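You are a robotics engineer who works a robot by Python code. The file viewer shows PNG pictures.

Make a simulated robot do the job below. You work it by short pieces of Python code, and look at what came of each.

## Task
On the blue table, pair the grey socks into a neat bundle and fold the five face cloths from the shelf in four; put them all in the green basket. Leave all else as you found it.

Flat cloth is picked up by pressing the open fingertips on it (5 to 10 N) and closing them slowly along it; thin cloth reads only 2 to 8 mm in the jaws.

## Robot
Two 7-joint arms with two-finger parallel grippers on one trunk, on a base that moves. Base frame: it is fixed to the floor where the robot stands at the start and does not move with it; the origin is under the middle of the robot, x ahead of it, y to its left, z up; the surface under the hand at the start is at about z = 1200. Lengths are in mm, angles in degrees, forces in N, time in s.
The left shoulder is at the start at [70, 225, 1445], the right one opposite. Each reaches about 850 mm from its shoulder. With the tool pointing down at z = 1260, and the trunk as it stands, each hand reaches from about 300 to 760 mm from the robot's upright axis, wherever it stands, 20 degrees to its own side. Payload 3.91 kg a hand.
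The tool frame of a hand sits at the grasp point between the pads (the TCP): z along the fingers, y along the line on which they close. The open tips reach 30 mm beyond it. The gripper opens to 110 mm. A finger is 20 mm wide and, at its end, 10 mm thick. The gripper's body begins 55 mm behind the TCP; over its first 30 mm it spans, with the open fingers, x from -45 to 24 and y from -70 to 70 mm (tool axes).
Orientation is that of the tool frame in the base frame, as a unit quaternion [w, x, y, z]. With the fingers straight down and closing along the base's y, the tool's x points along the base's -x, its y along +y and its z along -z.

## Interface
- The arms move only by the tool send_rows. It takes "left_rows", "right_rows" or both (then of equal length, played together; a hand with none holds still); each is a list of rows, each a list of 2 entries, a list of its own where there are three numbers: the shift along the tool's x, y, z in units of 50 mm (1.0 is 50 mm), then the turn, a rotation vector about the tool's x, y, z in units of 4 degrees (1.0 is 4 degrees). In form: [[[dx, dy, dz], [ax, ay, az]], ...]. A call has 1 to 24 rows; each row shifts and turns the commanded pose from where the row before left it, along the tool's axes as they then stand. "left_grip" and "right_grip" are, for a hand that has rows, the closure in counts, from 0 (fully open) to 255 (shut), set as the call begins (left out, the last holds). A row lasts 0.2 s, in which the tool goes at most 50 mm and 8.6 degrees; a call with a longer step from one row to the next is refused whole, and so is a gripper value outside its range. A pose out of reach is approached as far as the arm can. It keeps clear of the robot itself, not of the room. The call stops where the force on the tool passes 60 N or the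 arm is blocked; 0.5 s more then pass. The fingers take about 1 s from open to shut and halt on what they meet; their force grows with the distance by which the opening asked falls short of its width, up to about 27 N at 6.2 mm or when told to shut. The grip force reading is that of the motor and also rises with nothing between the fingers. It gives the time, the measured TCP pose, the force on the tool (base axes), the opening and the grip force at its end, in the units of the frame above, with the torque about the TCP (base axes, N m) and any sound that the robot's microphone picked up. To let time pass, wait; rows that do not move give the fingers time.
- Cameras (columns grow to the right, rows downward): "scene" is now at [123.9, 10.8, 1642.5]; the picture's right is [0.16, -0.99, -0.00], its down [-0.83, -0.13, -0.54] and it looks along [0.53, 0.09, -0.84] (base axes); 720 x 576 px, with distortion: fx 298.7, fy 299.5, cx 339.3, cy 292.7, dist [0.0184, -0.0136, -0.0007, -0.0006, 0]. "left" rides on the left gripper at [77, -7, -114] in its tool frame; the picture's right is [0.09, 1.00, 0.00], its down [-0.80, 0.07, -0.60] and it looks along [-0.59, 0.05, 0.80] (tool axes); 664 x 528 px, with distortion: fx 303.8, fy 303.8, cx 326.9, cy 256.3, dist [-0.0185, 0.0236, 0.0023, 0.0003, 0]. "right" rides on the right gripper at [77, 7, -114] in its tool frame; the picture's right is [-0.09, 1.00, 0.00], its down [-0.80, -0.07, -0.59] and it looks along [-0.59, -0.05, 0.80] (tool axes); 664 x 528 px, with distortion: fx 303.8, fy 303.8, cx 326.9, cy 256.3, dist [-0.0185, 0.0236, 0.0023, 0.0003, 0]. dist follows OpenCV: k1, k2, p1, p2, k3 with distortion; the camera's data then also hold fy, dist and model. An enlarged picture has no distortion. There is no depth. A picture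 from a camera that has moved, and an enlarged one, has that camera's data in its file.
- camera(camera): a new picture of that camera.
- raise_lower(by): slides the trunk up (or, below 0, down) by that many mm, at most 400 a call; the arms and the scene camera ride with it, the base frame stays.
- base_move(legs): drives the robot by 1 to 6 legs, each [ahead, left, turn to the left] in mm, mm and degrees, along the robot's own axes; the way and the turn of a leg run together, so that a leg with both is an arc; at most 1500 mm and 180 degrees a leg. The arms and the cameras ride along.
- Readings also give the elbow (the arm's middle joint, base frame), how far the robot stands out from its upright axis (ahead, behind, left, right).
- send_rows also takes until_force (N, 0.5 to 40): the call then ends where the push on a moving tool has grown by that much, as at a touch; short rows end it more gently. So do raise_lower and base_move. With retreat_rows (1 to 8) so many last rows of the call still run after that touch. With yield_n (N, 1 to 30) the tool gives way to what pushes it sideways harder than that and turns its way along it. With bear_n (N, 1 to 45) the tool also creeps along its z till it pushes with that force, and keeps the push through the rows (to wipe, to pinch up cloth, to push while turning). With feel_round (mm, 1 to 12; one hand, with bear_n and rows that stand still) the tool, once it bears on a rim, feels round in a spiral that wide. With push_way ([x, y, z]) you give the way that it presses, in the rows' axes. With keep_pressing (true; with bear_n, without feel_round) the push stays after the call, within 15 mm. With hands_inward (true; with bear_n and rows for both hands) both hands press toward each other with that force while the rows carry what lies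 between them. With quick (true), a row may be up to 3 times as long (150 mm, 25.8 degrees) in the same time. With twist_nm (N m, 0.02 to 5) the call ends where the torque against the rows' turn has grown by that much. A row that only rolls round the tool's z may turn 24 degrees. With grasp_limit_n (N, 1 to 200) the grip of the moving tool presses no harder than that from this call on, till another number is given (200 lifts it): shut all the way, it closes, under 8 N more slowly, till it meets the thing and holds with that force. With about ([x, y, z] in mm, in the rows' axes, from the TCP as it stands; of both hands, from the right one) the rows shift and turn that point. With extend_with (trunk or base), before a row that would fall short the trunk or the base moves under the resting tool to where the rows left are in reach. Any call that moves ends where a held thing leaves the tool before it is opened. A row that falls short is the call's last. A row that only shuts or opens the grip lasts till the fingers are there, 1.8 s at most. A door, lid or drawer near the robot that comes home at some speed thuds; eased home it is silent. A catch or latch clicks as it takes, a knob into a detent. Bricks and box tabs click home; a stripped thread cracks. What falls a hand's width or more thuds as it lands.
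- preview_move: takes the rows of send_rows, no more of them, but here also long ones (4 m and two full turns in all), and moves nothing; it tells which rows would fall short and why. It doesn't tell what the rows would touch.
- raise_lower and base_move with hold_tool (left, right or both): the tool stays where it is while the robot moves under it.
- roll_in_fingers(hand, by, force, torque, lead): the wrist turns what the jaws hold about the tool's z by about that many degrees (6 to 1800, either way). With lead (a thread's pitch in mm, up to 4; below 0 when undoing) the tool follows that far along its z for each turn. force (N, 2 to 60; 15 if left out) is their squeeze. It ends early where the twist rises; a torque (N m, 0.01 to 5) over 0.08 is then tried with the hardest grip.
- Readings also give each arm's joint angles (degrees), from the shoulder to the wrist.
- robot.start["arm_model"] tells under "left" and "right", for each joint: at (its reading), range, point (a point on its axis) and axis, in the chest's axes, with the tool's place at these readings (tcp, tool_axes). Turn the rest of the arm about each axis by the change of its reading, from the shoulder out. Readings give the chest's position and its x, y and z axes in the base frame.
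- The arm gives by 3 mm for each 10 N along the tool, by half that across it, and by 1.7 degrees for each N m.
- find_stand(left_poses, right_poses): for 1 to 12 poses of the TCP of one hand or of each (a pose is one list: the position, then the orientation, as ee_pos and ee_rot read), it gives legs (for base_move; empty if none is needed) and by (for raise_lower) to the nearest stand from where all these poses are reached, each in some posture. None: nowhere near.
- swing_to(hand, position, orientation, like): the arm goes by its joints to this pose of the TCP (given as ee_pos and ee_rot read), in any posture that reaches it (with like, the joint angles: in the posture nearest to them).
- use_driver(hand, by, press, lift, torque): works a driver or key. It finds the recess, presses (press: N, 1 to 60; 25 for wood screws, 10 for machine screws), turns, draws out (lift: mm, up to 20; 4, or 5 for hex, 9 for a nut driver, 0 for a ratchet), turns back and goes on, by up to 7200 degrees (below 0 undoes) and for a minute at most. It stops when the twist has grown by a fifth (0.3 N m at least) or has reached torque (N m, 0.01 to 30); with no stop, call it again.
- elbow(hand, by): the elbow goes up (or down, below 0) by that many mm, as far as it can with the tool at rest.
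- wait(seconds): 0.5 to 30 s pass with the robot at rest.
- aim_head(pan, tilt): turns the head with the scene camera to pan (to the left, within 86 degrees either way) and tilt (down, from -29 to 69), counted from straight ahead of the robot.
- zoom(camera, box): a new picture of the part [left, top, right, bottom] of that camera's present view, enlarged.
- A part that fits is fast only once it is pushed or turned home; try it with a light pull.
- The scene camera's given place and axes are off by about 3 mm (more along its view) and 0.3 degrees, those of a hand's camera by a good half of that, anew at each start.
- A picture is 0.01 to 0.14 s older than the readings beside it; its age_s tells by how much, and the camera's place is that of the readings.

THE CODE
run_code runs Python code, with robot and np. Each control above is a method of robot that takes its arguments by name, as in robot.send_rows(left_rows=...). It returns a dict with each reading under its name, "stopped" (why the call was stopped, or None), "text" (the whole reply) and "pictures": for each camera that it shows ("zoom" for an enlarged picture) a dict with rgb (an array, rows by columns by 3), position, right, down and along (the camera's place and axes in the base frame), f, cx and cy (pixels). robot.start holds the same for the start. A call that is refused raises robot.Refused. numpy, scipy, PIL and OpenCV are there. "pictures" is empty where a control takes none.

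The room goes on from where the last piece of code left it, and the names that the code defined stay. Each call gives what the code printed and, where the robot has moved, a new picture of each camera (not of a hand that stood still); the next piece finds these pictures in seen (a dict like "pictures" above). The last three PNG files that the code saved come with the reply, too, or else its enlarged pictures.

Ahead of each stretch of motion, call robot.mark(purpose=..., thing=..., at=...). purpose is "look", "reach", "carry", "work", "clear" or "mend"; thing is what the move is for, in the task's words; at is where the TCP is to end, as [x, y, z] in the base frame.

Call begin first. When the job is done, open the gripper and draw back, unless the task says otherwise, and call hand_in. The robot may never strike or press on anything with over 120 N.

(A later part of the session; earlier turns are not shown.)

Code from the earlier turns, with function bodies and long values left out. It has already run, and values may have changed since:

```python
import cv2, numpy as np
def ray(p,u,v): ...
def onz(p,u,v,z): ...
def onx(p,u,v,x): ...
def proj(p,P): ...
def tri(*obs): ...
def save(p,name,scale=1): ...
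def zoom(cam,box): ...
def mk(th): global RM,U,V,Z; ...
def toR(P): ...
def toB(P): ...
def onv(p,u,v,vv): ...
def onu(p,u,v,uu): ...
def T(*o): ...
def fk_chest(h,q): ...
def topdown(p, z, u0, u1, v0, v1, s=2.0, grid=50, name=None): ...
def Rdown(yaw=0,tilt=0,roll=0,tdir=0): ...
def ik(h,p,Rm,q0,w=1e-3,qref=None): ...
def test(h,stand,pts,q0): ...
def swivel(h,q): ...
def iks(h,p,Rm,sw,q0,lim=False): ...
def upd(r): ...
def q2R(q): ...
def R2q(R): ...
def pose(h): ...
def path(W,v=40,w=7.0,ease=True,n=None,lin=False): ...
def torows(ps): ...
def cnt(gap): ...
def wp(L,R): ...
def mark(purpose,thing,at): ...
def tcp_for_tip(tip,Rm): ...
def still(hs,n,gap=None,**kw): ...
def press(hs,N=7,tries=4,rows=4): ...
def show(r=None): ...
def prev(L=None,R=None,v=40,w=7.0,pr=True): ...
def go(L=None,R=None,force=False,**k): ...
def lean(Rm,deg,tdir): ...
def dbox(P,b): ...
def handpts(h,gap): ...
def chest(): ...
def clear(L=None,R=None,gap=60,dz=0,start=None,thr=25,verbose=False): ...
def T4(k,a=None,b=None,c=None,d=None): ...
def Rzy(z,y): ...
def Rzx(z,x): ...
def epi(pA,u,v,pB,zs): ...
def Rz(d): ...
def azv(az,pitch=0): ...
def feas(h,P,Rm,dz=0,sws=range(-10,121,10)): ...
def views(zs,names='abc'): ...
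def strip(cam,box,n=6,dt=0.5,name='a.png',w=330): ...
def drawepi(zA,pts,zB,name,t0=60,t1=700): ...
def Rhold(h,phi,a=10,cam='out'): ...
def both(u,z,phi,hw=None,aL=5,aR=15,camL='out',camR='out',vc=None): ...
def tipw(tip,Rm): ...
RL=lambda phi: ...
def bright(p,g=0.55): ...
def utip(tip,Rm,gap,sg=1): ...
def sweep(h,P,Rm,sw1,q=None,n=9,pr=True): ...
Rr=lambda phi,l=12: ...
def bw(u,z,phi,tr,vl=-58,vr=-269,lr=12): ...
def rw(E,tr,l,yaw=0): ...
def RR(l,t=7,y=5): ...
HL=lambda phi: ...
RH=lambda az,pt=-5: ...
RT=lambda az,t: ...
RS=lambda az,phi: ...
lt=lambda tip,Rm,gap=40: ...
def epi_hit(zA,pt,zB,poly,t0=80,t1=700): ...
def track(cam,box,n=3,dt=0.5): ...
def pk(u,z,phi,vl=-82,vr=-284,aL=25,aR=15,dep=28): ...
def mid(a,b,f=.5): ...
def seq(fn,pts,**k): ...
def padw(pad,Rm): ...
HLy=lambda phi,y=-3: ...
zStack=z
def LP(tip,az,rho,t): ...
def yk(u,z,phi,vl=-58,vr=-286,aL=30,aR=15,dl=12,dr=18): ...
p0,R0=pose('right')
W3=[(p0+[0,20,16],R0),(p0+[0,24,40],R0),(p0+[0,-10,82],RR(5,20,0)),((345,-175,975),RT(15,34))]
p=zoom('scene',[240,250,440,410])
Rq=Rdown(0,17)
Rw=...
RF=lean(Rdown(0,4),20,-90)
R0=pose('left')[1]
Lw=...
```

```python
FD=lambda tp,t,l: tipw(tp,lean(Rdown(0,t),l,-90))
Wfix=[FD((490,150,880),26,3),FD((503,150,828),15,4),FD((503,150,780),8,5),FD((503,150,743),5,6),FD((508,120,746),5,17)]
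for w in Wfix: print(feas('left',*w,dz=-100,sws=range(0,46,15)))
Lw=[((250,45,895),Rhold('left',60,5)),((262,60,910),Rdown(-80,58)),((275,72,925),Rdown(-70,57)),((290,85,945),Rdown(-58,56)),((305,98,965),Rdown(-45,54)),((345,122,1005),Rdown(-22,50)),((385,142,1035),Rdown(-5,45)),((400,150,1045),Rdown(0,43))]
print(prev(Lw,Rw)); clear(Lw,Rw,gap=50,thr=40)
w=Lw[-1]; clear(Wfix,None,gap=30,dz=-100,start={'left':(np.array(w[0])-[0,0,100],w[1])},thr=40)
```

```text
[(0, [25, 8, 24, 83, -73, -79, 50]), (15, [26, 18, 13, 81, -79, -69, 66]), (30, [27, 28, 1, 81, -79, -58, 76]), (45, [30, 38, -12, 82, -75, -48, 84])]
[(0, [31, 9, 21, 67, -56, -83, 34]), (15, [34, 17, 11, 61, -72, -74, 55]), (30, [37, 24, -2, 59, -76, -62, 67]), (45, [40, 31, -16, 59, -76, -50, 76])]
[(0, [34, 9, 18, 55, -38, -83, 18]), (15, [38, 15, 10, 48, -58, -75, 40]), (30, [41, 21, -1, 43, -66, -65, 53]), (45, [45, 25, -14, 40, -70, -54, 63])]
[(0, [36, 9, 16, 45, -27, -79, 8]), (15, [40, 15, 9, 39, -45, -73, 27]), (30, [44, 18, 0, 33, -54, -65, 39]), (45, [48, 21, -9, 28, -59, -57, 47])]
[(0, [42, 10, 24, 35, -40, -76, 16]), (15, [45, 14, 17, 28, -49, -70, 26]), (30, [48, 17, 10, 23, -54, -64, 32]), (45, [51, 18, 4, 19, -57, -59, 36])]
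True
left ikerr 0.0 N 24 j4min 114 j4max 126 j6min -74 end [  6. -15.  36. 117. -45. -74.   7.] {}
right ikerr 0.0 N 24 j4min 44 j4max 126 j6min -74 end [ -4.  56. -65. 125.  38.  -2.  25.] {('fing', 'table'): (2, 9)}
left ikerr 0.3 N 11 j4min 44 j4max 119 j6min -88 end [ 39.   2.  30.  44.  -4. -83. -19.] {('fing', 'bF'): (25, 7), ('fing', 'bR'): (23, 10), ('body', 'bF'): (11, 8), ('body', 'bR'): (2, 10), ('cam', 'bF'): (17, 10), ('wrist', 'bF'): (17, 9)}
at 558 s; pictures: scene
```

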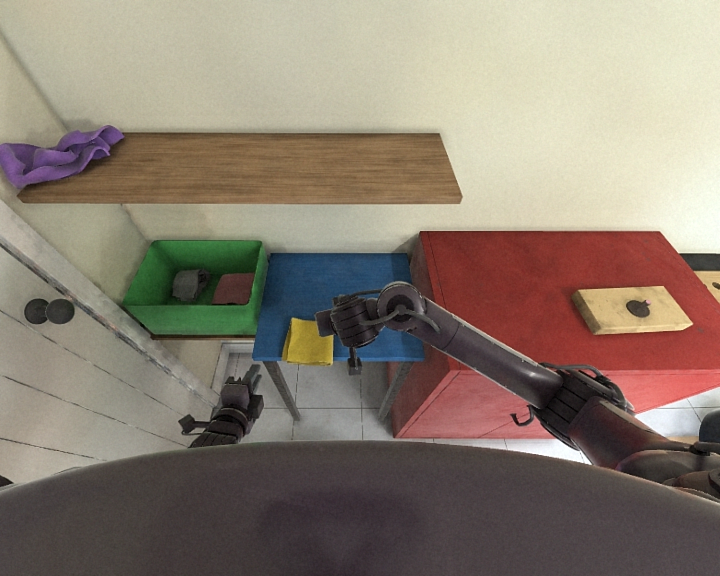

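```python
Lw=[((255,35,892),Rhold('left',60,4)),((275,48,905),HL(59)),((295,58,915),HL(58)),((320,70,925),HL(57)),((350,82,935),HL(55)),((430,100,942),HL(48)),((485,108,935),HL(41)),((505,110,925),HL(37))]
print(prev(Lw,Rw)); clear(Lw,Rw,gap=50,thr=50)
mark('look','pink face cloth',Lw[-1][0])
go(Lw,Rw,gl=30,gr=64,v=32)
zT=zoom('left',[30,10,290,216]); save(bright(zT,.45),'a.png')
p=zoom('scene',[240,250,440,410]); topdown(p,815,250,600,-400,50,s=2,name='b.png')
```

```text
True
left ikerr 0.0 N 22 j4min 83 j4max 117 j6min -57 end [ 12.   8.   6.  83. -18. -57. -76.] {('fing', 'bF'): (33, 17), ('fing', 'bR'): (33, 21)}
right ikerr 0.0 N 22 j4min 44 j4max 126 j6min -74 end [ -2.  56. -68. 125.  40.  -2.  25.] {('fing', 'table'): (2, 8)}
t 562.6 stopped: None | sound: []
  left [504.6 110.3 924. ] z [0.6, -0.0, -0.8] y [0.8, 0.0, 0.6] F [-0.6  1.3 -2.4] gap 30.6 gf 0.1 q [12, 13, 2, 84, -23, -56, -67] elb [  32.  112. 1068.]
  right [ 269.  -249.2 1039.7] z [0.84, 0.54, -0.09] y [-0.54, 0.84, -0.0] F [ 0.7  0.6 -1.7] gap 63.9 gf 0.1 q [41, 55, -118, 124, 64, -10, 33] elb [  71. -641. 1203.]
at 563 s; pictures: scene, right, left, a.png, b.png
```

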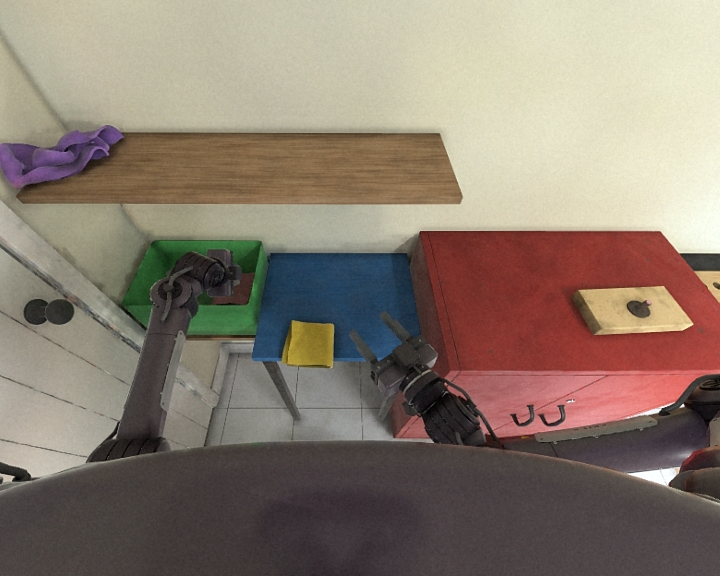

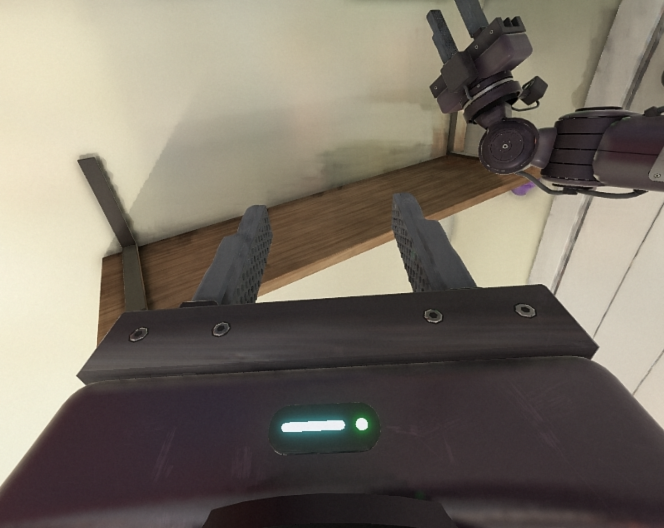

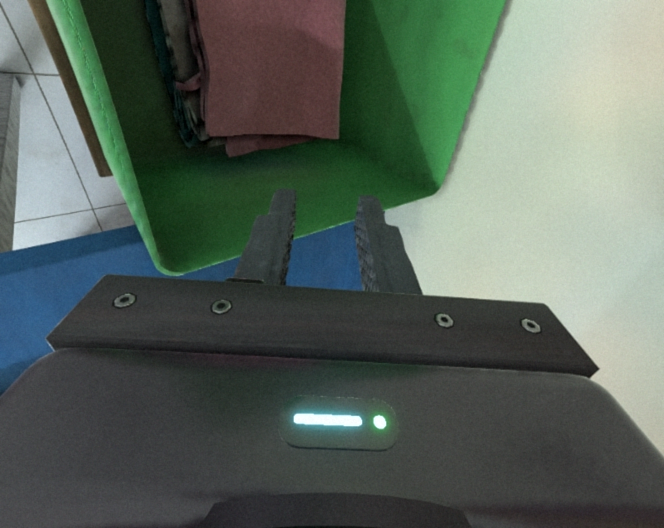

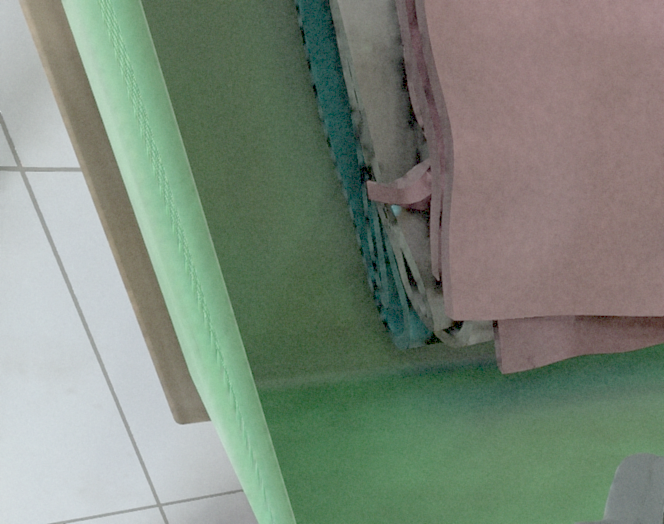

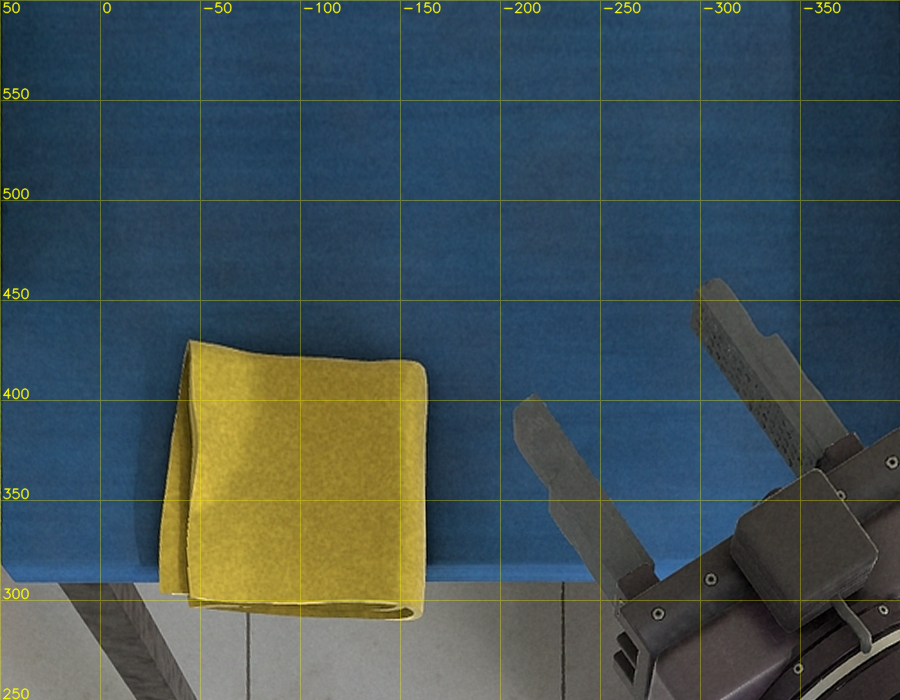

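```python
zT2=zoom('left',[140,45,250,132])
a=np.array(zT2['rgb'],float)/255; a=cv2.GaussianBlur(a,(0,0),1.5); a=(a/np.percentile(a,99.5)).clip(0,1)**0.55; save((a*255).astype(np.uint8),'a.png')
print('top corner',T((zT,452,319),(zStack,220,400)))
print('2nd from top',T((zT,505,374),(zStack,262,446)))
print('3rd',T((zT,436,281),(zStack,193,370)))
print('tab base',T((zT,425,163),(zStack,174,273)))
for zz in (735,745,755): print(toR(onz(zT,368,190,zz)).round(0))
print('far right top', toR(np.array(zT['position'])).round(0))
```

```text
top corner (array([509.9, 114.7, 765.3]), [0.4, 0.4])
2nd from top (array([531.1,  89.8, 747.4]), [0.9, 0.9])
3rd (array([511.9, 121.7, 748.2]), [0.5, 0.5])
tab base (array([512. , 154.8, 754. ]), [0.7, 0.7])
[500. 144. 735.]
[497. 146. 745.]
[495. 147. 755.]
far right top [ 432.  187. 1012.]
at 563 s; pictures: a.png
```

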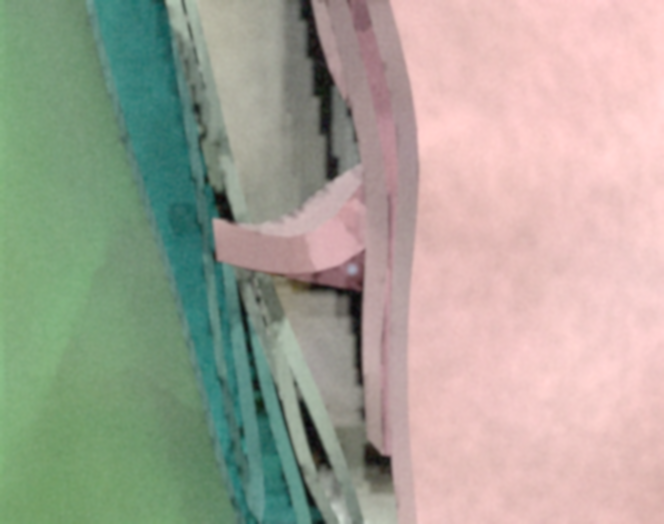

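```python
print([toR(onz(zT,x,y,860)).round(0) for x,y in [(160,60),(200,200),(250,360),(85,60),(130,200)]])
Lw=[((492,130,925),Rdown(-45,35)),FD((488,148,885),29,3)]
print(prev(Lw)); clear(Lw,None,gap=24,thr=40)
mark('mend','pink face cloth',(496,150,771))
go(Lw,gl=24,v=30)
r=upd(robot.raise_lower(by=-100,hold_tool='left')); show(r)
Wd=[FD((500,147,830),15,4),FD((499,147,780),6,5),FD((498,147,742),3,6)]
print(prev(Wd+[FD((498,120,746),3,20)])); clear(Wd+[FD((498,120,746),3,20)],None,gap=24,thr=40)
```

```text
[array([446., 179., 860.]), array([446., 162., 860.]), array([446., 138., 860.]), array([437., 179., 860.]), array([437., 162., 860.])]
True
left ikerr 0.0 N 15 j4min 83 j4max 85 j6min -69 end [ 18. -13.  30.  84.   9. -69. -38.] {('fing', 'bF'): (29, 14), ('fing', 'bR'): (38, 0)}
t 565.9 stopped: None | sound: []
  left [474.  148.7 911.1] z [0.49, -0.04, -0.87] y [0.0, 1.0, -0.05] F [-0.8  1.7 -3. ] gap 24.5 gf 0.0 q [16, -10, 28, 85, 2, -70, -30] elb [  53.   -0. 1070.]
  right [ 268.9 -250.  1039.9] z [0.84, 0.54, -0.09] y [-0.54, 0.84, 0.0] F [ 0.1 -0.6 -1.7] gap 63.9 gf 0.1 q [41, 55, -118, 124, 64, -10, 33] elb [  71. -641. 1203.]
t 567.9 stopped: None | sound: []
  left [473.6 149.3 912.1] z [0.49, -0.04, -0.87] y [0.0, 1.0, -0.05] F [-0.9  1.  -2.5] gap 24.5 gf 0.0 q [18, -8, 22, 97, 6, -85, -28] elb [ 66.  12. 972.]
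  right [ 268.6 -250.2  939.6] z [0.84, 0.54, -0.09] y [-0.54, 0.84, -0.0] F [-2.6  1.8  1.9] gap 63.9 gf 0.1 q [42, 55, -118, 124, 65, -10, 33] elb [  72. -641. 1103.]
True
left ikerr 0.0 N 8 j4min 44 j4max 96 j6min -89 end [ 40.   2.  32.  44.  -1. -86. -24.] {('fing', 'bF'): (23, 3), ('fing', 'bR'): (26, 7), ('fing', 'bfloor'): (39, 6), ('body', 'bF'): (10, 7), ('body', 'bR'): (8, 7), ('cam', 'bF'): (22, 7), ('wrist', 'bF'): (13, 7)}
at 568 s; pictures: scene, right, left
```

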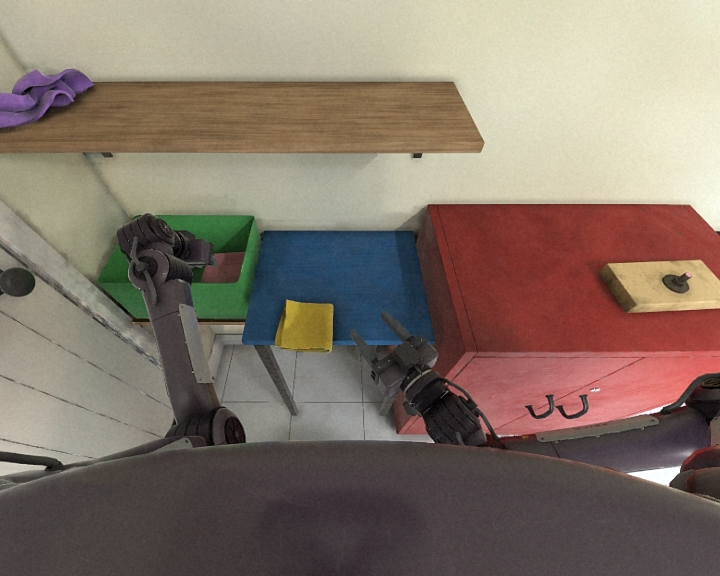

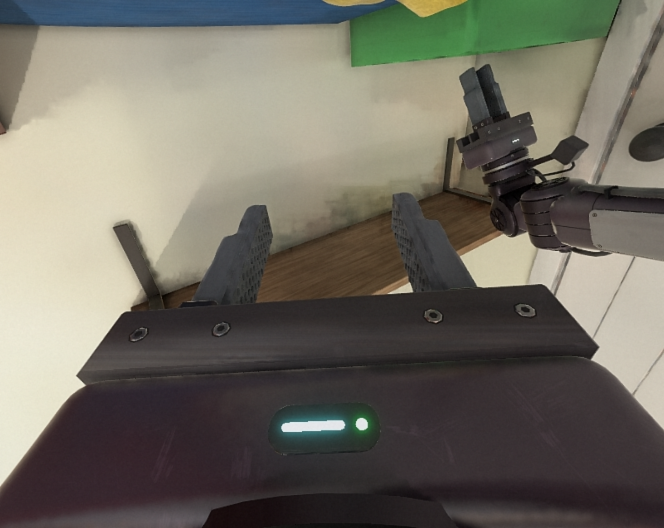

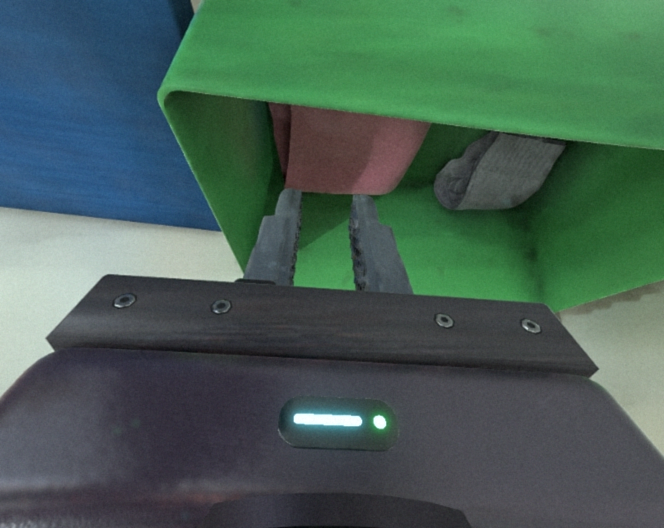

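```python
go(Wd[:2],v=25)
go(Wd[2:],v=12,until_force=7)
r=still(['left'],1,gap=0); show(r)
zL=zoom('left',[150,80,500,330]); save(bright(zL,.5),'a.png')
```

```text
t 569.5 stopped: None | sound: []
  left [495.9 149.7 808.4] z [0.11, -0.09, -0.99] y [-0.0, 1.0, -0.09] F [-0.8 -1.1 -1.2] gap 24.5 gf 0.0 q [32, 2, 17, 61, 8, -88, -23] elb [ 128.   62. 1005.]
  right [ 268.5 -250.   939.7] z [0.84, 0.54, -0.09] y [-0.54, 0.84, -0.0] F [-1.5  1.1  2.2] gap 63.9 gf 0.0 q [42, 55, -118, 124, 65, -10, 33] elb [  72. -641. 1103.]
t 571.5 stopped: None | sound: []
  left [496.7 150.1 772.1] z [0.06, -0.11, -0.99] y [-0.0, 0.99, -0.11] F [-1.2  0.  -0.6] gap 24.5 gf 0.1 q [35, 3, 18, 50, 7, -83, -23] elb [ 142.   67. 1015.]
  right [ 268.4 -250.   939.7] z [0.84, 0.54, -0.09] y [-0.54, 0.84, -0.0] F [-1.6  1.1  2.2] gap 63.9 gf 0.1 q [42, 55, -118, 124, 65, -10, 33] elb [  72. -641. 1103.]
t 576.6 stopped: None | sound: []
  left [496.8 150.2 771.7] z [0.05, -0.11, -0.99] y [-0.0, 0.99, -0.11] F [-1.   0.5 -0.8] gap 1.4 gf 0.0 q [35, 3, 18, 50, 7, -83, -23] elb [ 143.   68. 1016.]
  right [ 268.6 -250.   939.6] z [0.84, 0.54, -0.09] y [-0.54, 0.84, -0.0] F [-1.5  1.1  2.3] gap 63.9 gf 0.1 q [42, 55, -118, 124, 65, -10, 33] elb [  72. -641. 1103.]
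at 577 s; pictures: scene, left, a.png
```

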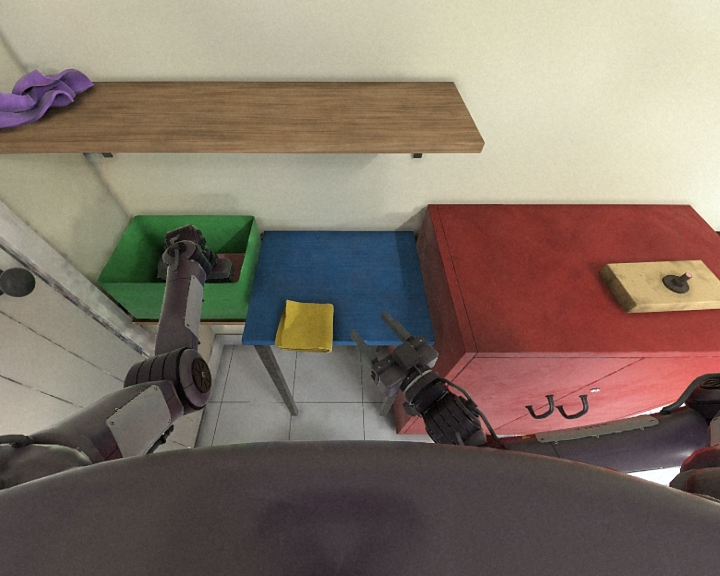

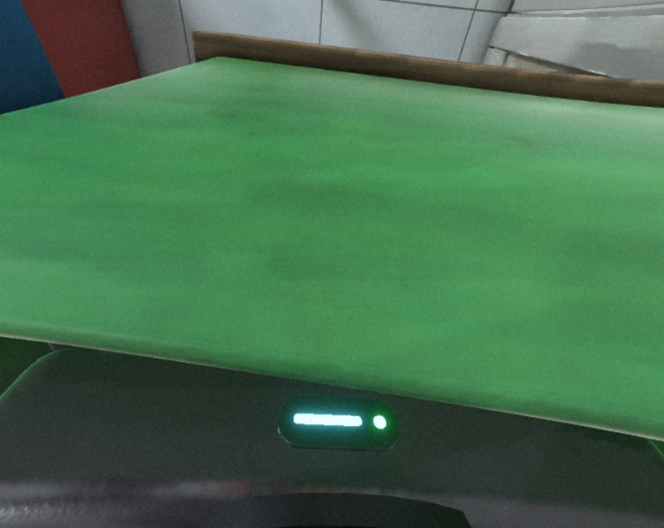

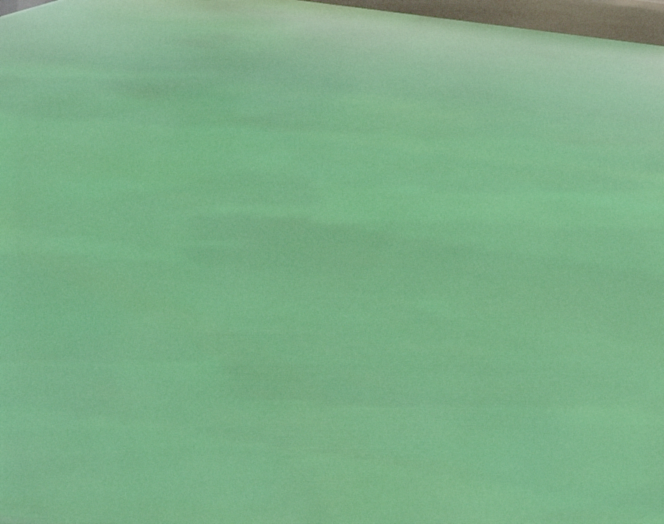

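```python
r=upd(robot.wait(seconds=0.5)); show(r); print(r['text'][:900])
# heights from the two pictures
print('tab bend',T((zT,407,195),(zStack,160,300)), 'tab low',T((zT,430,208),(zStack,181,305)))
print('white corner',T((zT,440,340),(zStack,195,417)))
for zz in (730,735,740,745,750): print(zz,toR(onz(zT,368,190,zz)).round(0),toR(onz(zStack,140,302,zz)).round(0))
```

```text
t 577.1 stopped: None | sound: []
  left [496.8 150.2 771.7] z [0.05, -0.11, -0.99] y [-0.0, 0.99, -0.11] F [-1.   0.5 -0.7] gap 1.4 gf 0.0 q [35, 3, 18, 50, 7, -83, -23] elb [ 143.   68. 1016.]
  right [ 268.5 -250.   939.6] z [0.84, 0.54, -0.09] y [-0.54, 0.84, -0.0] F [-1.5  1.1  2.3] gap 63.9 gf 0.0 q [42, 55, -118, 124, 65, -10, 33] elb [  72. -641. 1103.]
t: 577.1
left_ee_pos: [511.7, 86.7, 771.7]
left_ee_rot: [0.023, 0.059, 0.996, -0.055]
left_force: [-0.9, 0.6, -0.7]
left_mean force: [-0.9, 0.51, -0.75]
left_wrist_torque: [-0.02, 0.07, -0.01]
left_finger_gap: 1.4
left_grip_force: 0.0
left_joint angles: [35.3, 3.2, 17.7, 50.1, 6.6, -83.4, -22.7]
left_elbow: [150.0, 50.0, 1016.0]
right_ee_pos: [235.0, -281.7, 939.6]
right_ee_rot: [0.658, -0.164, 0.72, 0.149]
right_force: [-1.3, 1.3, 2.3]
right_mean force: [-1.31, 1.27, 2.25]
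right_wrist_torque: [-0.45, 0.32, -0.27]
right_finger_gap: 63.9
right_grip_force: 0.0
right_joint angles: [41.5, 55.1, -118.3, 124.0, 64.7, -10.4, 33.2]
right_elbow: [-9.0, -645.0, 1103.0]
trunk travel left (down, up): [-745.0, 195.0]
robot x, y, heading: [-139.0, -167.5, -6.9]
stands out: [660.0, 260.0, 400.0, 540.0]
chest position: [-132.9, -165.4, 1248.7]
chest axes: [[0.9925, -0.1225, -0.0036], [0.1225, 0.9925, 0.
tab bend (array([507. , 145.9, 749.2]), [0.6, 0.6]) tab low (array([512. , 143.7, 752.7]), [1.3, 1.3])
white corner (array([513.2, 101.3, 737.7]), [1.6, 1.6])
730 [501. 144. 730.] [509. 143. 730.]
735 [500. 144. 735.] [507. 144. 735.]
740 [499. 145. 740.] [504. 145. 740.]
745 [497. 146. 745.] [502. 146. 745.]
750 [496. 147. 750.] [500. 146. 750.]
at 577 s; pictures: scene
```

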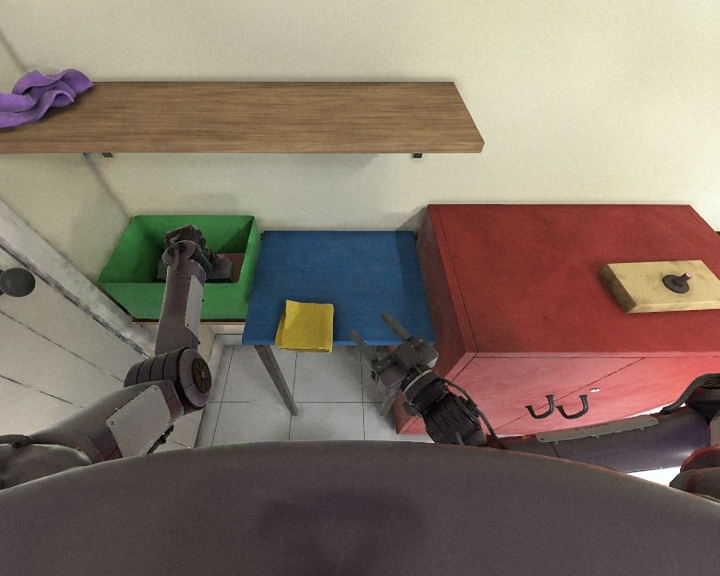

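```python
go([FD((499,146,744),3,6)],gl=24,n=3,ease=False,quiet=True)
go([FD((500.5,146,735),3,6)],n=3,ease=False,until_force=6)
r=still(['left'],1,gap=0); show(r)
```

```text
t 578.9 stopped: None | sound: []
  left [499.1 148.7 764.7] z [0.05, -0.1, -0.99] y [0.0, 1.0, -0.1] F [-0.6  0.3 -1. ] gap 24.1 gf 0.1 q [36, 4, 17, 48, 6, -82, -22] elb [ 145.   70. 1019.]
  right [ 268.6 -250.   939.6] z [0.84, 0.54, -0.09] y [-0.54, 0.84, -0.0] F [-1.5  1.1  2.3] gap 63.9 gf 0.1 q [42, 55, -118, 124, 65, -10, 33] elb [  72. -641. 1103.]
t 580.3 stopped: None | sound: []
  left [499.7 148.8 764.5] z [0.05, -0.1, -0.99] y [-0.0, 1.0, -0.1] F [-0.3 -0.4 -1.5] gap 2.7 gf 27.0 q [36, 4, 17, 47, 7, -82, -22] elb [ 145.   70. 1019.]
  right [ 268.6 -250.   939.6] z [0.84, 0.54, -0.09] y [-0.54, 0.84, -0.0] F [-1.5  1.1  2.2] gap 63.9 gf 0.0 q [42, 55, -118, 124, 65, -10, 33] elb [  72. -641. 1103.]
at 580 s; pictures: scene, left
```

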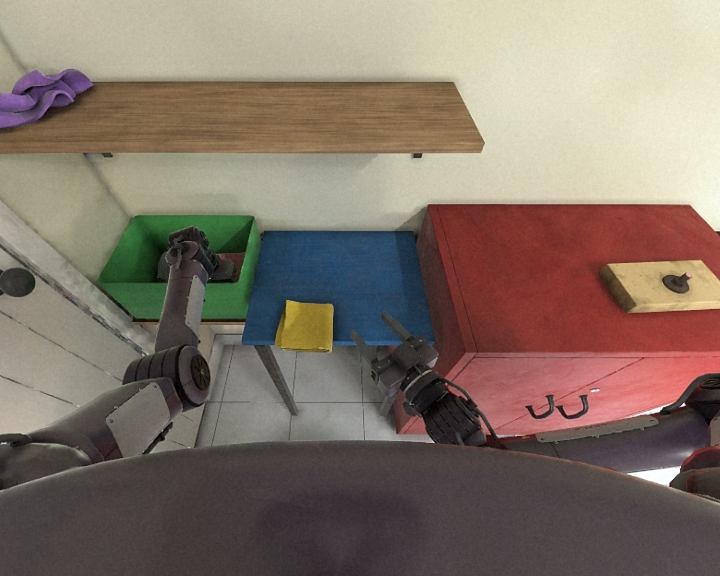

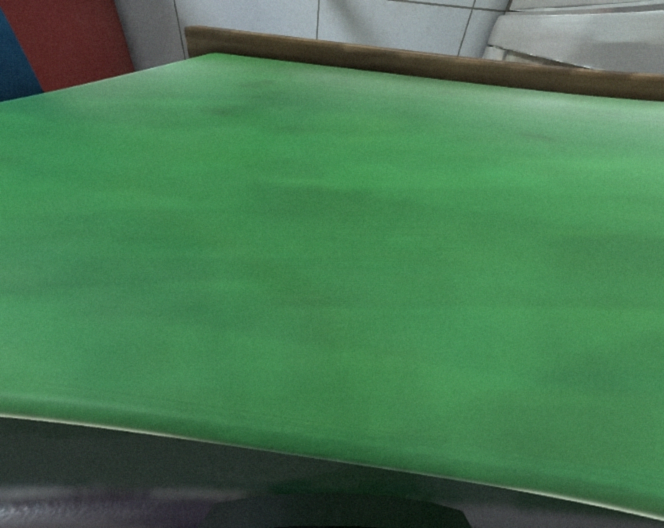

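```python
Wp=[FD((499,132,738),3,13),FD((499,118,739),3,21)]
clear(Wp,None,gap=3,thr=30)
go(Wp,v=12)
go([FD((498,119,742),3,21)],gl=16,n=3,ease=False,quiet=True)
Wo=[FD((497,130,785),5,15),FD((498,138,835),16,6),((480,130,915),Rdown(-12,32)),((490,115,922),Rdown(-55,37)),((500,108,915),HL(38))]
print(prev(Wo)); clear(Wo,None,gap=16,thr=30)
```

```text
left ikerr 0.0 N 4 j4min 41 j4max 46 j6min -85 end [ 41.   2.  34.  41.  -0. -85. -25.] {('fing', 'bF'): (28, 3), ('body', 'bF'): (11, 3), ('body', 'bR'): (7, 2), ('cam', 'bF'): (15, 3), ('wrist', 'bF'): (7, 3)}
t 582.0 stopped: None | sound: []
  left [496.3 129.5 767.6] z [0.05, -0.36, -0.93] y [0.0, 0.93, -0.36] F [-0.8 -0.  -1.8] gap 2.7 gf 27.0 q [40, 1, 34, 44, 1, -86, -27] elb [ 160.   61. 1030.]
  right [ 268.6 -249.9  939.6] z [0.84, 0.54, -0.09] y [-0.54, 0.84, -0.0] F [-1.5  1.1  2.2] gap 63.9 gf 0.0 q [42, 55, -118, 124, 65, -10, 33] elb [  72. -641. 1103.]
True
left ikerr 0.0 N 19 j4min 42 j4max 99 j6min -91 end [ 14.   3.  12.  96. -24. -71. -78.] {('fing', 'bF'): (23, 3), ('fing', 'bR'): (29, 0), ('body', 'bF'): (6, 2), ('body', 'bR'): (9, 0), ('cam', 'bF'): (19, 0), ('wrist', 'bF'): (9, 0)}
at 583 s; pictures: scene, left
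```

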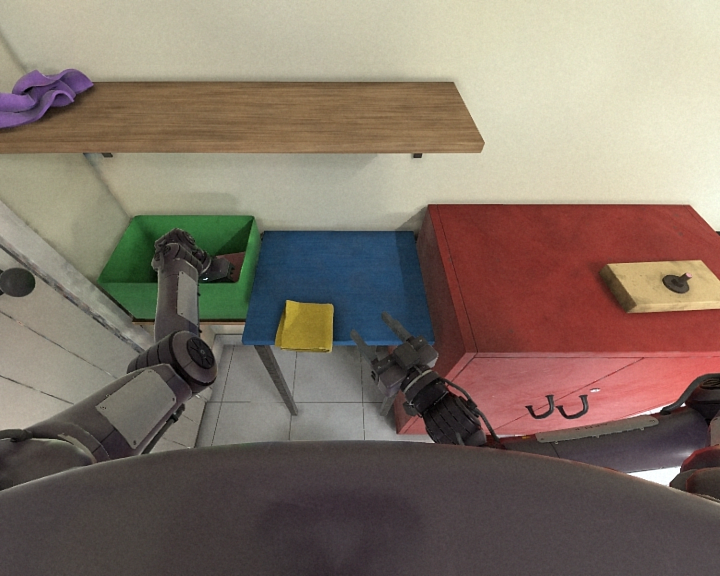

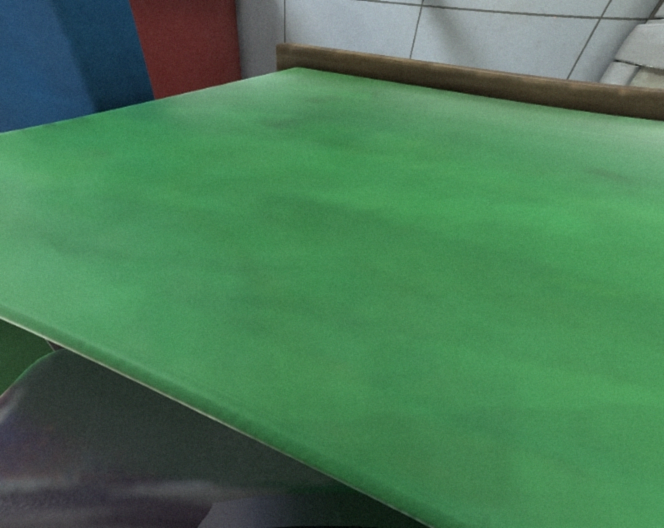

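```python
Wo=[FD((498,120,760),3,20),FD((499,128,795),6,14),FD((499,136,838),16,6),((480,130,915),Rdown(-12,32)),((490,115,922),Rdown(-55,37)),((500,108,915),HL(38))]
print(prev(Wo)); clear(Wo,None,gap=16,thr=30)
mark('clear','pink face cloth',Wo[-1][0])
go(Wo,v=28)
zT3=zoom('left',[100,0,360,206]); save(bright(zT3,.45),'a.png')
```

```text
True
left ikerr 0.0 N 20 j4min 42 j4max 99 j6min -92 end [ 14.   3.  12.  96. -23. -71. -78.] {('fing', 'bF'): (24, 3), ('fing', 'bR'): (29, 0), ('body', 'bF'): (9, 2), ('body', 'bR'): (9, 0), ('cam', 'bF'): (19, 0), ('wrist', 'bF'): (9, 0)}
t 587.4 stopped: None | sound: []
  left [500.1 108.2 914.9] z [0.61, -0.0, -0.79] y [0.79, 0.01, 0.61] F [ 0.5  0.5 -0.6] gap 15.6 gf 0.1 q [14, 8, 10, 95, -35, -69, -62] elb [ 46.  91. 966.]
  right [ 268.5 -250.   939.6] z [0.84, 0.54, -0.09] y [-0.54, 0.84, -0.0] F [-2.3  1.4  0.2] gap 63.9 gf 0.1 q [42, 55, -118, 124, 65, -10, 33] elb [  72. -641. 1103.]
at 587 s; pictures: scene, left, a.png
```

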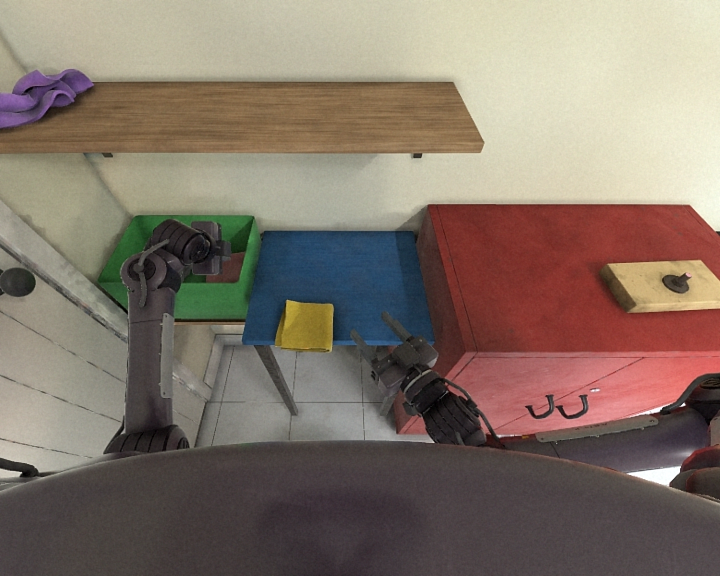

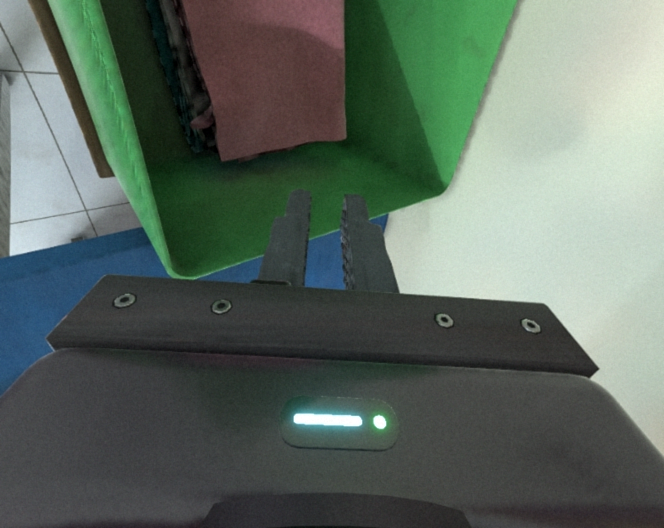

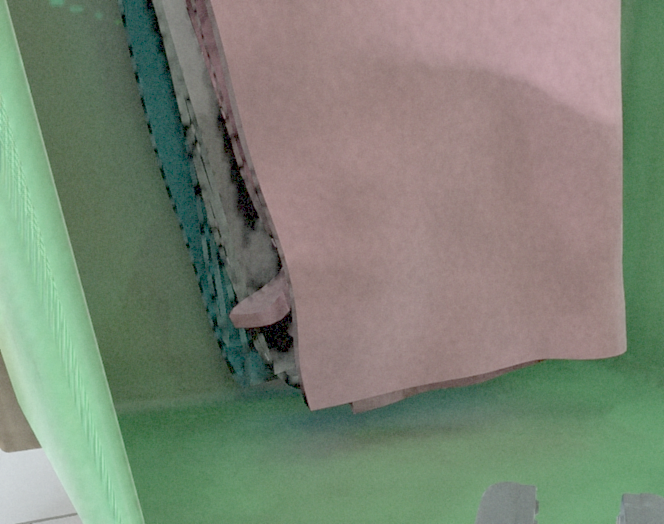

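```python
for nm,px,zz in [('tab',(231,318),738),('top corner',(311,409),765),('2nd',(355,413),748),('far right',(626,353),762)]: print(nm,toR(onz(zT3,*px,zz)).round(0))
print('before far right',toR(onz(zT,*( (339-30)*664/260, (138-10)*664/260 ),762)).round(0))
z=zoom('left',[160,75,270,162])
a=np.array(z['rgb'],float)/255; a=cv2.GaussianBlur(a,(0,0),1.5); a=(a/np.percentile(a,99.5)).clip(0,1)**0.55; save((a*255).astype(np.uint8),'a.png')
z=zoom('scene',[180,225,270,297]); save(bright(z,.6),'b.png')
```

```text
tab [501. 115. 738.]
top corner [513.  94. 765.]
2nd [535.  84. 748.]
far right [648.  98. 762.]
before far right [649.  98. 762.]
at 587 s; pictures: a.png, b.png
```

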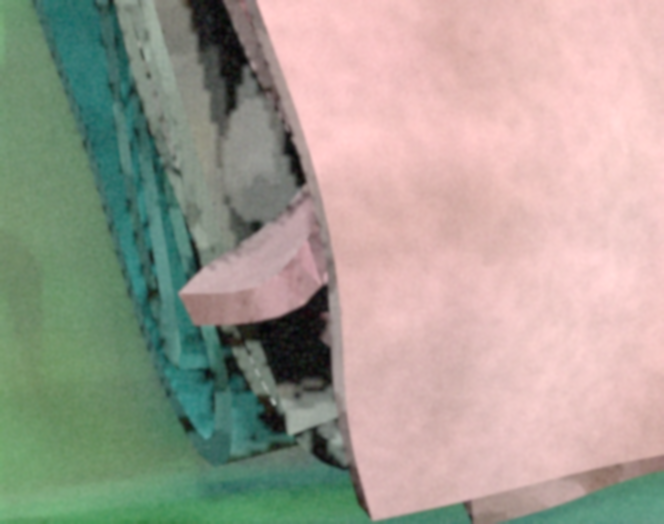

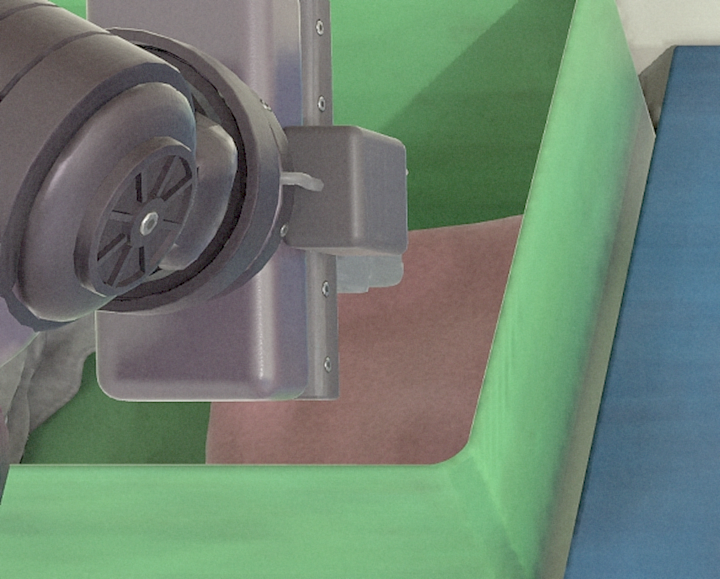

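```python
RG=Rz(-3)@HL(80); G=np.array([286,-98,812.])
Lw=[((400,55,935),HL(55)),((265,-45,885),HL(72)),((222,-92,822),RG),(G-50*RG[:,2]-[0,0,8],RG),(G,RG)]
print(prev(Lw)); clear(Lw,None,gap=60,thr=30)
mark('reach','yellow face cloth',G)
go(Lw,gl=60,v=36)
zL=zoom('left',[180,30,480,280]); save(zL,'a.png')
```

```text
True
left ikerr 0.0 N 16 j4min 95 j4max 130 j6min -70 end [ -37.   -5.  -19.  102.   12.   15. -101.] {('fing', 'table'): (9, 15), ('fing', 'bF'): (16, 1), ('fing', 'bR'): (19, 1)}
t 590.6 stopped: None | sound: []
  left [285.5 -98.  810.4] z [0.98, -0.05, -0.17] y [0.17, -0.02, 0.99] F [-0.7  2.9 -2.2] gap 59.5 gf 0.0 q [-27, 11, -38, 100, 37, 10, -86] elb [-169.   92.  979.]
  right [ 268.4 -250.4  939.6] z [0.84, 0.54, -0.09] y [-0.54, 0.84, 0.0] F [-1.5  0.8  1. ] gap 63.9 gf 0.1 q [42, 55, -118, 124, 64, -10, 34] elb [  73. -641. 1104.]
at 591 s; pictures: scene, left, a.png
```

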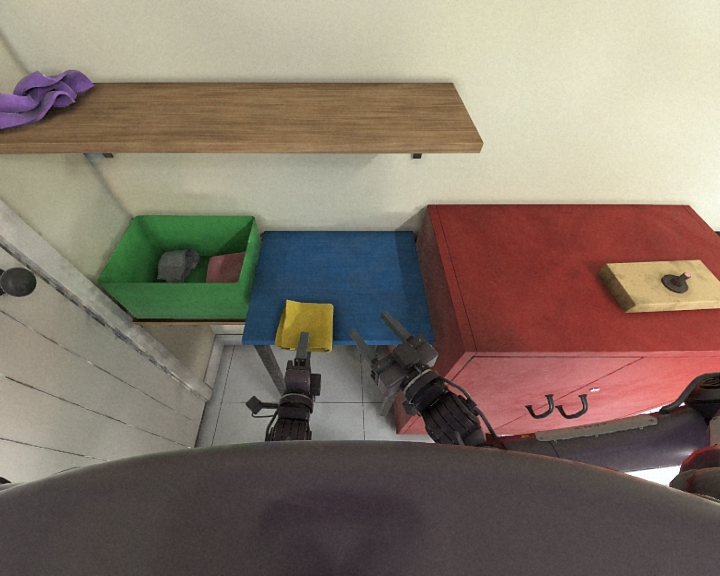

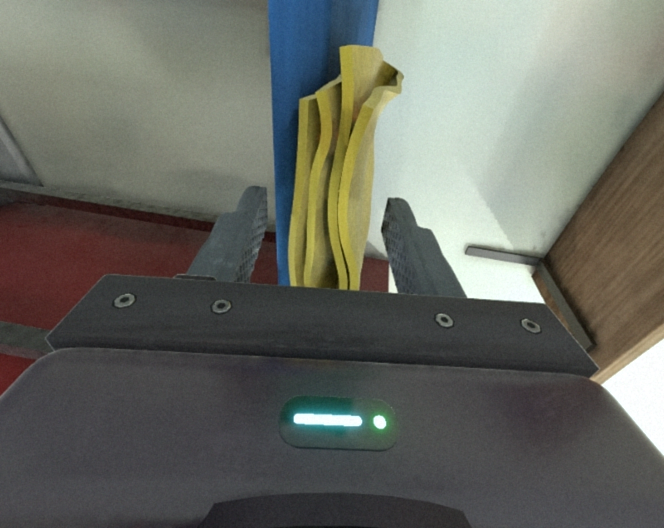

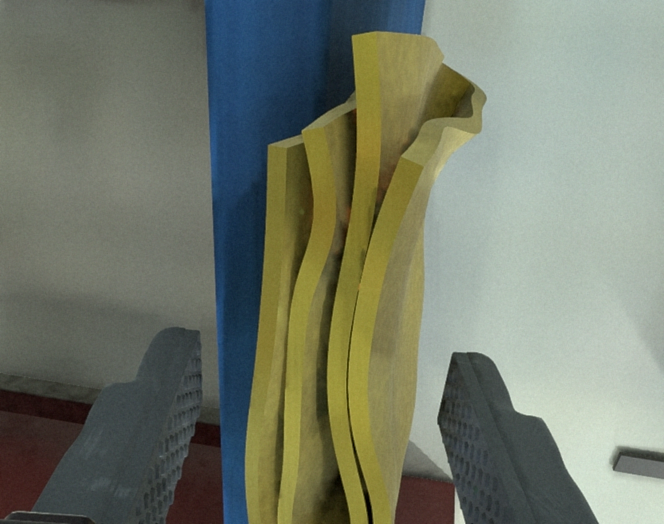

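```python
r=still(['left'],1,gap=0); show(r)
Lw=[((288,-96,880),HLy(79)),((350,10,985),HLy(68)),((480,135,992),HLy(56)),((555,160,950),HLy(46)),((598,162,895),HLy(38))]
print(prev(Lw)); clear(Lw,None,gap=12,thr=50)
mark('carry','yellow face cloth',(548,162,820))
go(Lw,v=36)
zL=zoom('left',[100,0,540,350]); save(bright(zL),'a.png')
```

```text
t 592.8 stopped: None | sound: []
  left [286.2 -98.2 812.1] z [0.98, -0.05, -0.17] y [0.17, -0.01, 0.98] F [-0.   1.9  0. ] gap 10.2 gf 25.0 q [-27, 11, -38, 100, 37, 10, -86] elb [-169.   92.  979.]
  right [ 268.3 -250.6  939.6] z [0.84, 0.54, -0.09] y [-0.54, 0.84, 0.0] F [-1.5  0.8  1. ] gap 63.9 gf 0.1 q [42, 55, -118, 124, 64, -11, 34] elb [  73. -641. 1104.]
True
left ikerr 0.0 N 20 j4min 62 j4max 135 j6min -58 end [ 34.  13.   9.  62. -30. -57. -75.] {('fing', 'table'): (5, 0)}
t 597.6 stopped: None | sound: []
  left [598.7 161.  895.6] z [0.62, -0.03, -0.78] y [0.78, -0.04, 0.62] F [-1.4  1.8 -2.2] gap 9.9 gf 25.2 q [37, 26, -10, 61, -42, -46, -48] elb [ 132.  174. 1045.]
  right [ 268.5 -249.6  939.6] z [0.84, 0.54, -0.09] y [-0.54, 0.84, -0.0] F [-1.3  1.4 -0.1] gap 63.9 gf 0.1 q [41, 55, -118, 124, 65, -10, 33] elb [  72. -641. 1104.]
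at 598 s; pictures: scene, left, a.png
```

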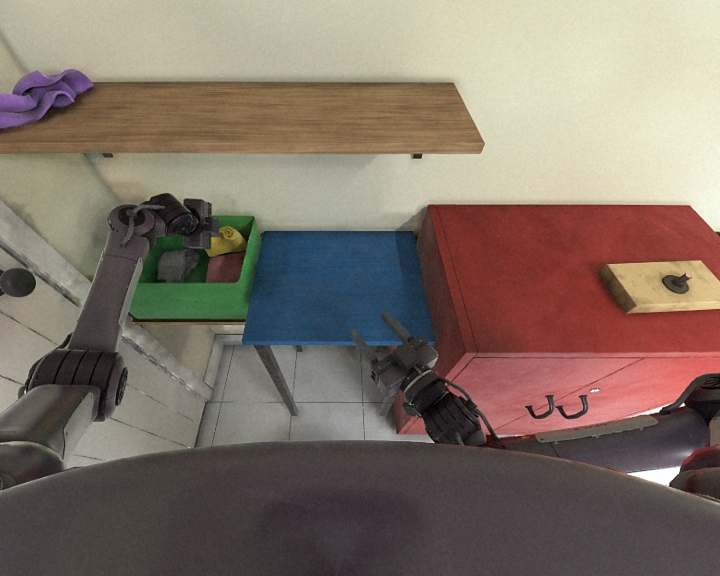

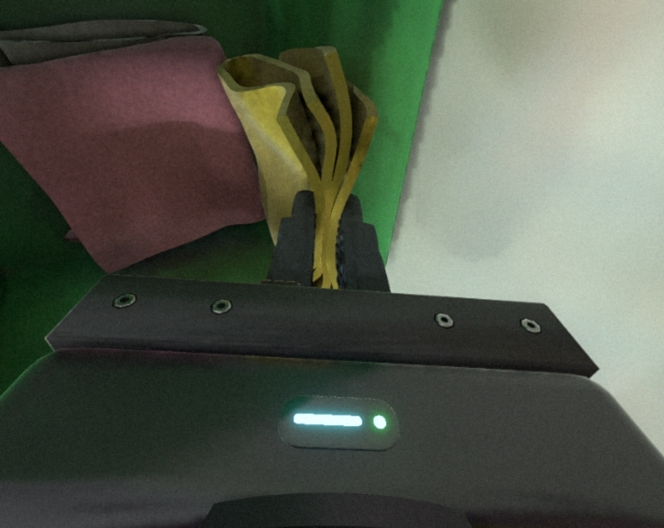

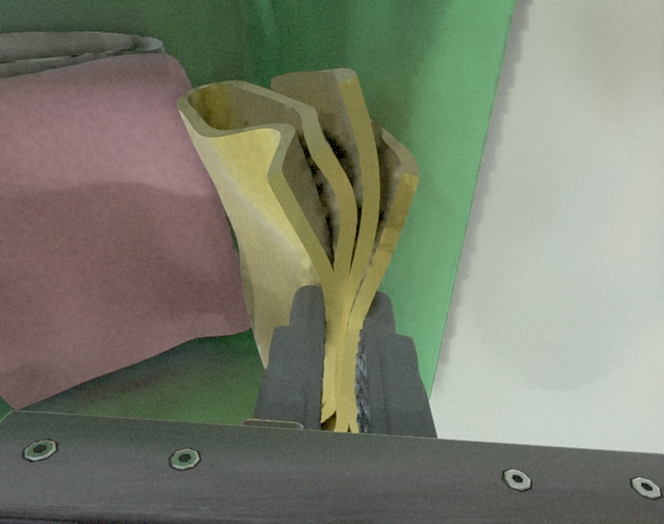

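```python
o,rr=ray(zL,180,105)
for t in (180,200,220,240): print(toR(o+t*rr).round(0))
o,rr=ray(zL,272,80)
for t in (180,200,220,240): print('top',toR(o+t*rr).round(0))
z=zoom('scene',[185,200,265,280]); save(bright(z,.7),'a.png')
```

```text
[594. 219. 815.]
[601. 216. 797.]
[608. 214. 778.]
[616. 211. 760.]
top [621. 226. 828.]
top [631. 225. 811.]
top [642. 223. 794.]
top [652. 221. 777.]
at 598 s; pictures: a.png
```

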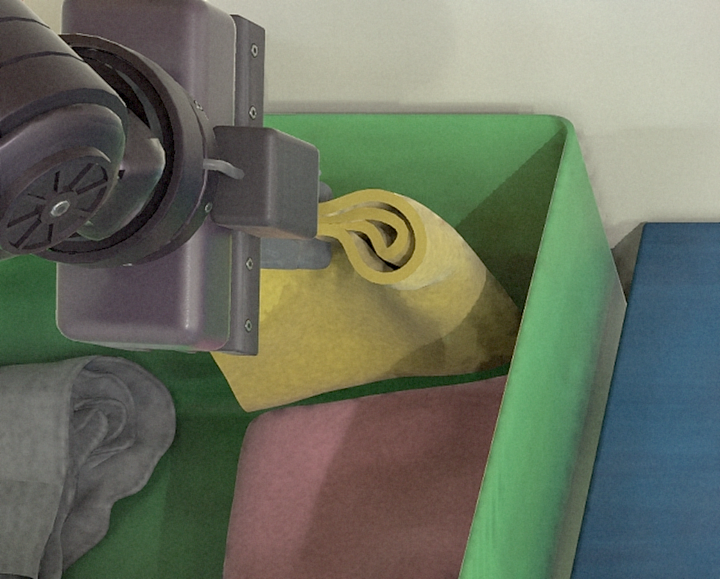

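```python
print(T((zL,180,105),(z,247,411)))
for zz in (770,780,790): print(toR(onz(z,515,368,zz)).round(0),toR(onz(z,380,380,zz)).round(0))
print('pink far',toR(onz(z,250,420,762)).round(0),toR(onz(z,500,378,762)).round(0))
```

```text
(array([611.5, 212.5, 773. ]), [1.0, 1.0])
[640. 107. 770.] [633. 162. 770.]
[631. 103. 780.] [624. 157. 780.]
[621.  98. 790.] [615. 152. 790.]
pink far [617. 216. 762.] [642. 115. 762.]
at 598 s; pictures: none, as the robot has not moved
```

```python
Lw=[((613,163,890),HLy(42)),((600,163,866),HLy(34)),((570,163,838),HLy(24)),((546,163,821),HLy(17))]
clear(Lw,None,gap=12,thr=30)
go(Lw,v=20)
p=zoom('left',[130,0,560,344]); save(bright(p),'a.png')
```

```text
left ikerr 0.0 N 6 j4min 47 j4max 60 j6min -64 end [ 39.  19.  -0.  47. -46. -64. -57.] {('body', 'bF'): (2, 5)}
t 599.6 stopped: None | sound: []
  left [546.2 163.7 820.7] z [0.28, -0.01, -0.96] y [0.96, -0.05, 0.28] F [-0.8  0.6 -1.8] gap 9.9 gf 24.8 q [42, 22, -8, 46, -52, -59, -48] elb [ 155.  155. 1055.]
  right [ 268.6 -249.8  939.6] z [0.84, 0.54, -0.09] y [-0.54, 0.84, -0.0] F [-1.6  2.   0.8] gap 63.9 gf 0.2 q [41, 55, -118, 124, 65, -10, 33] elb [  72. -641. 1104.]
at 600 s; pictures: scene, left, a.png
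```

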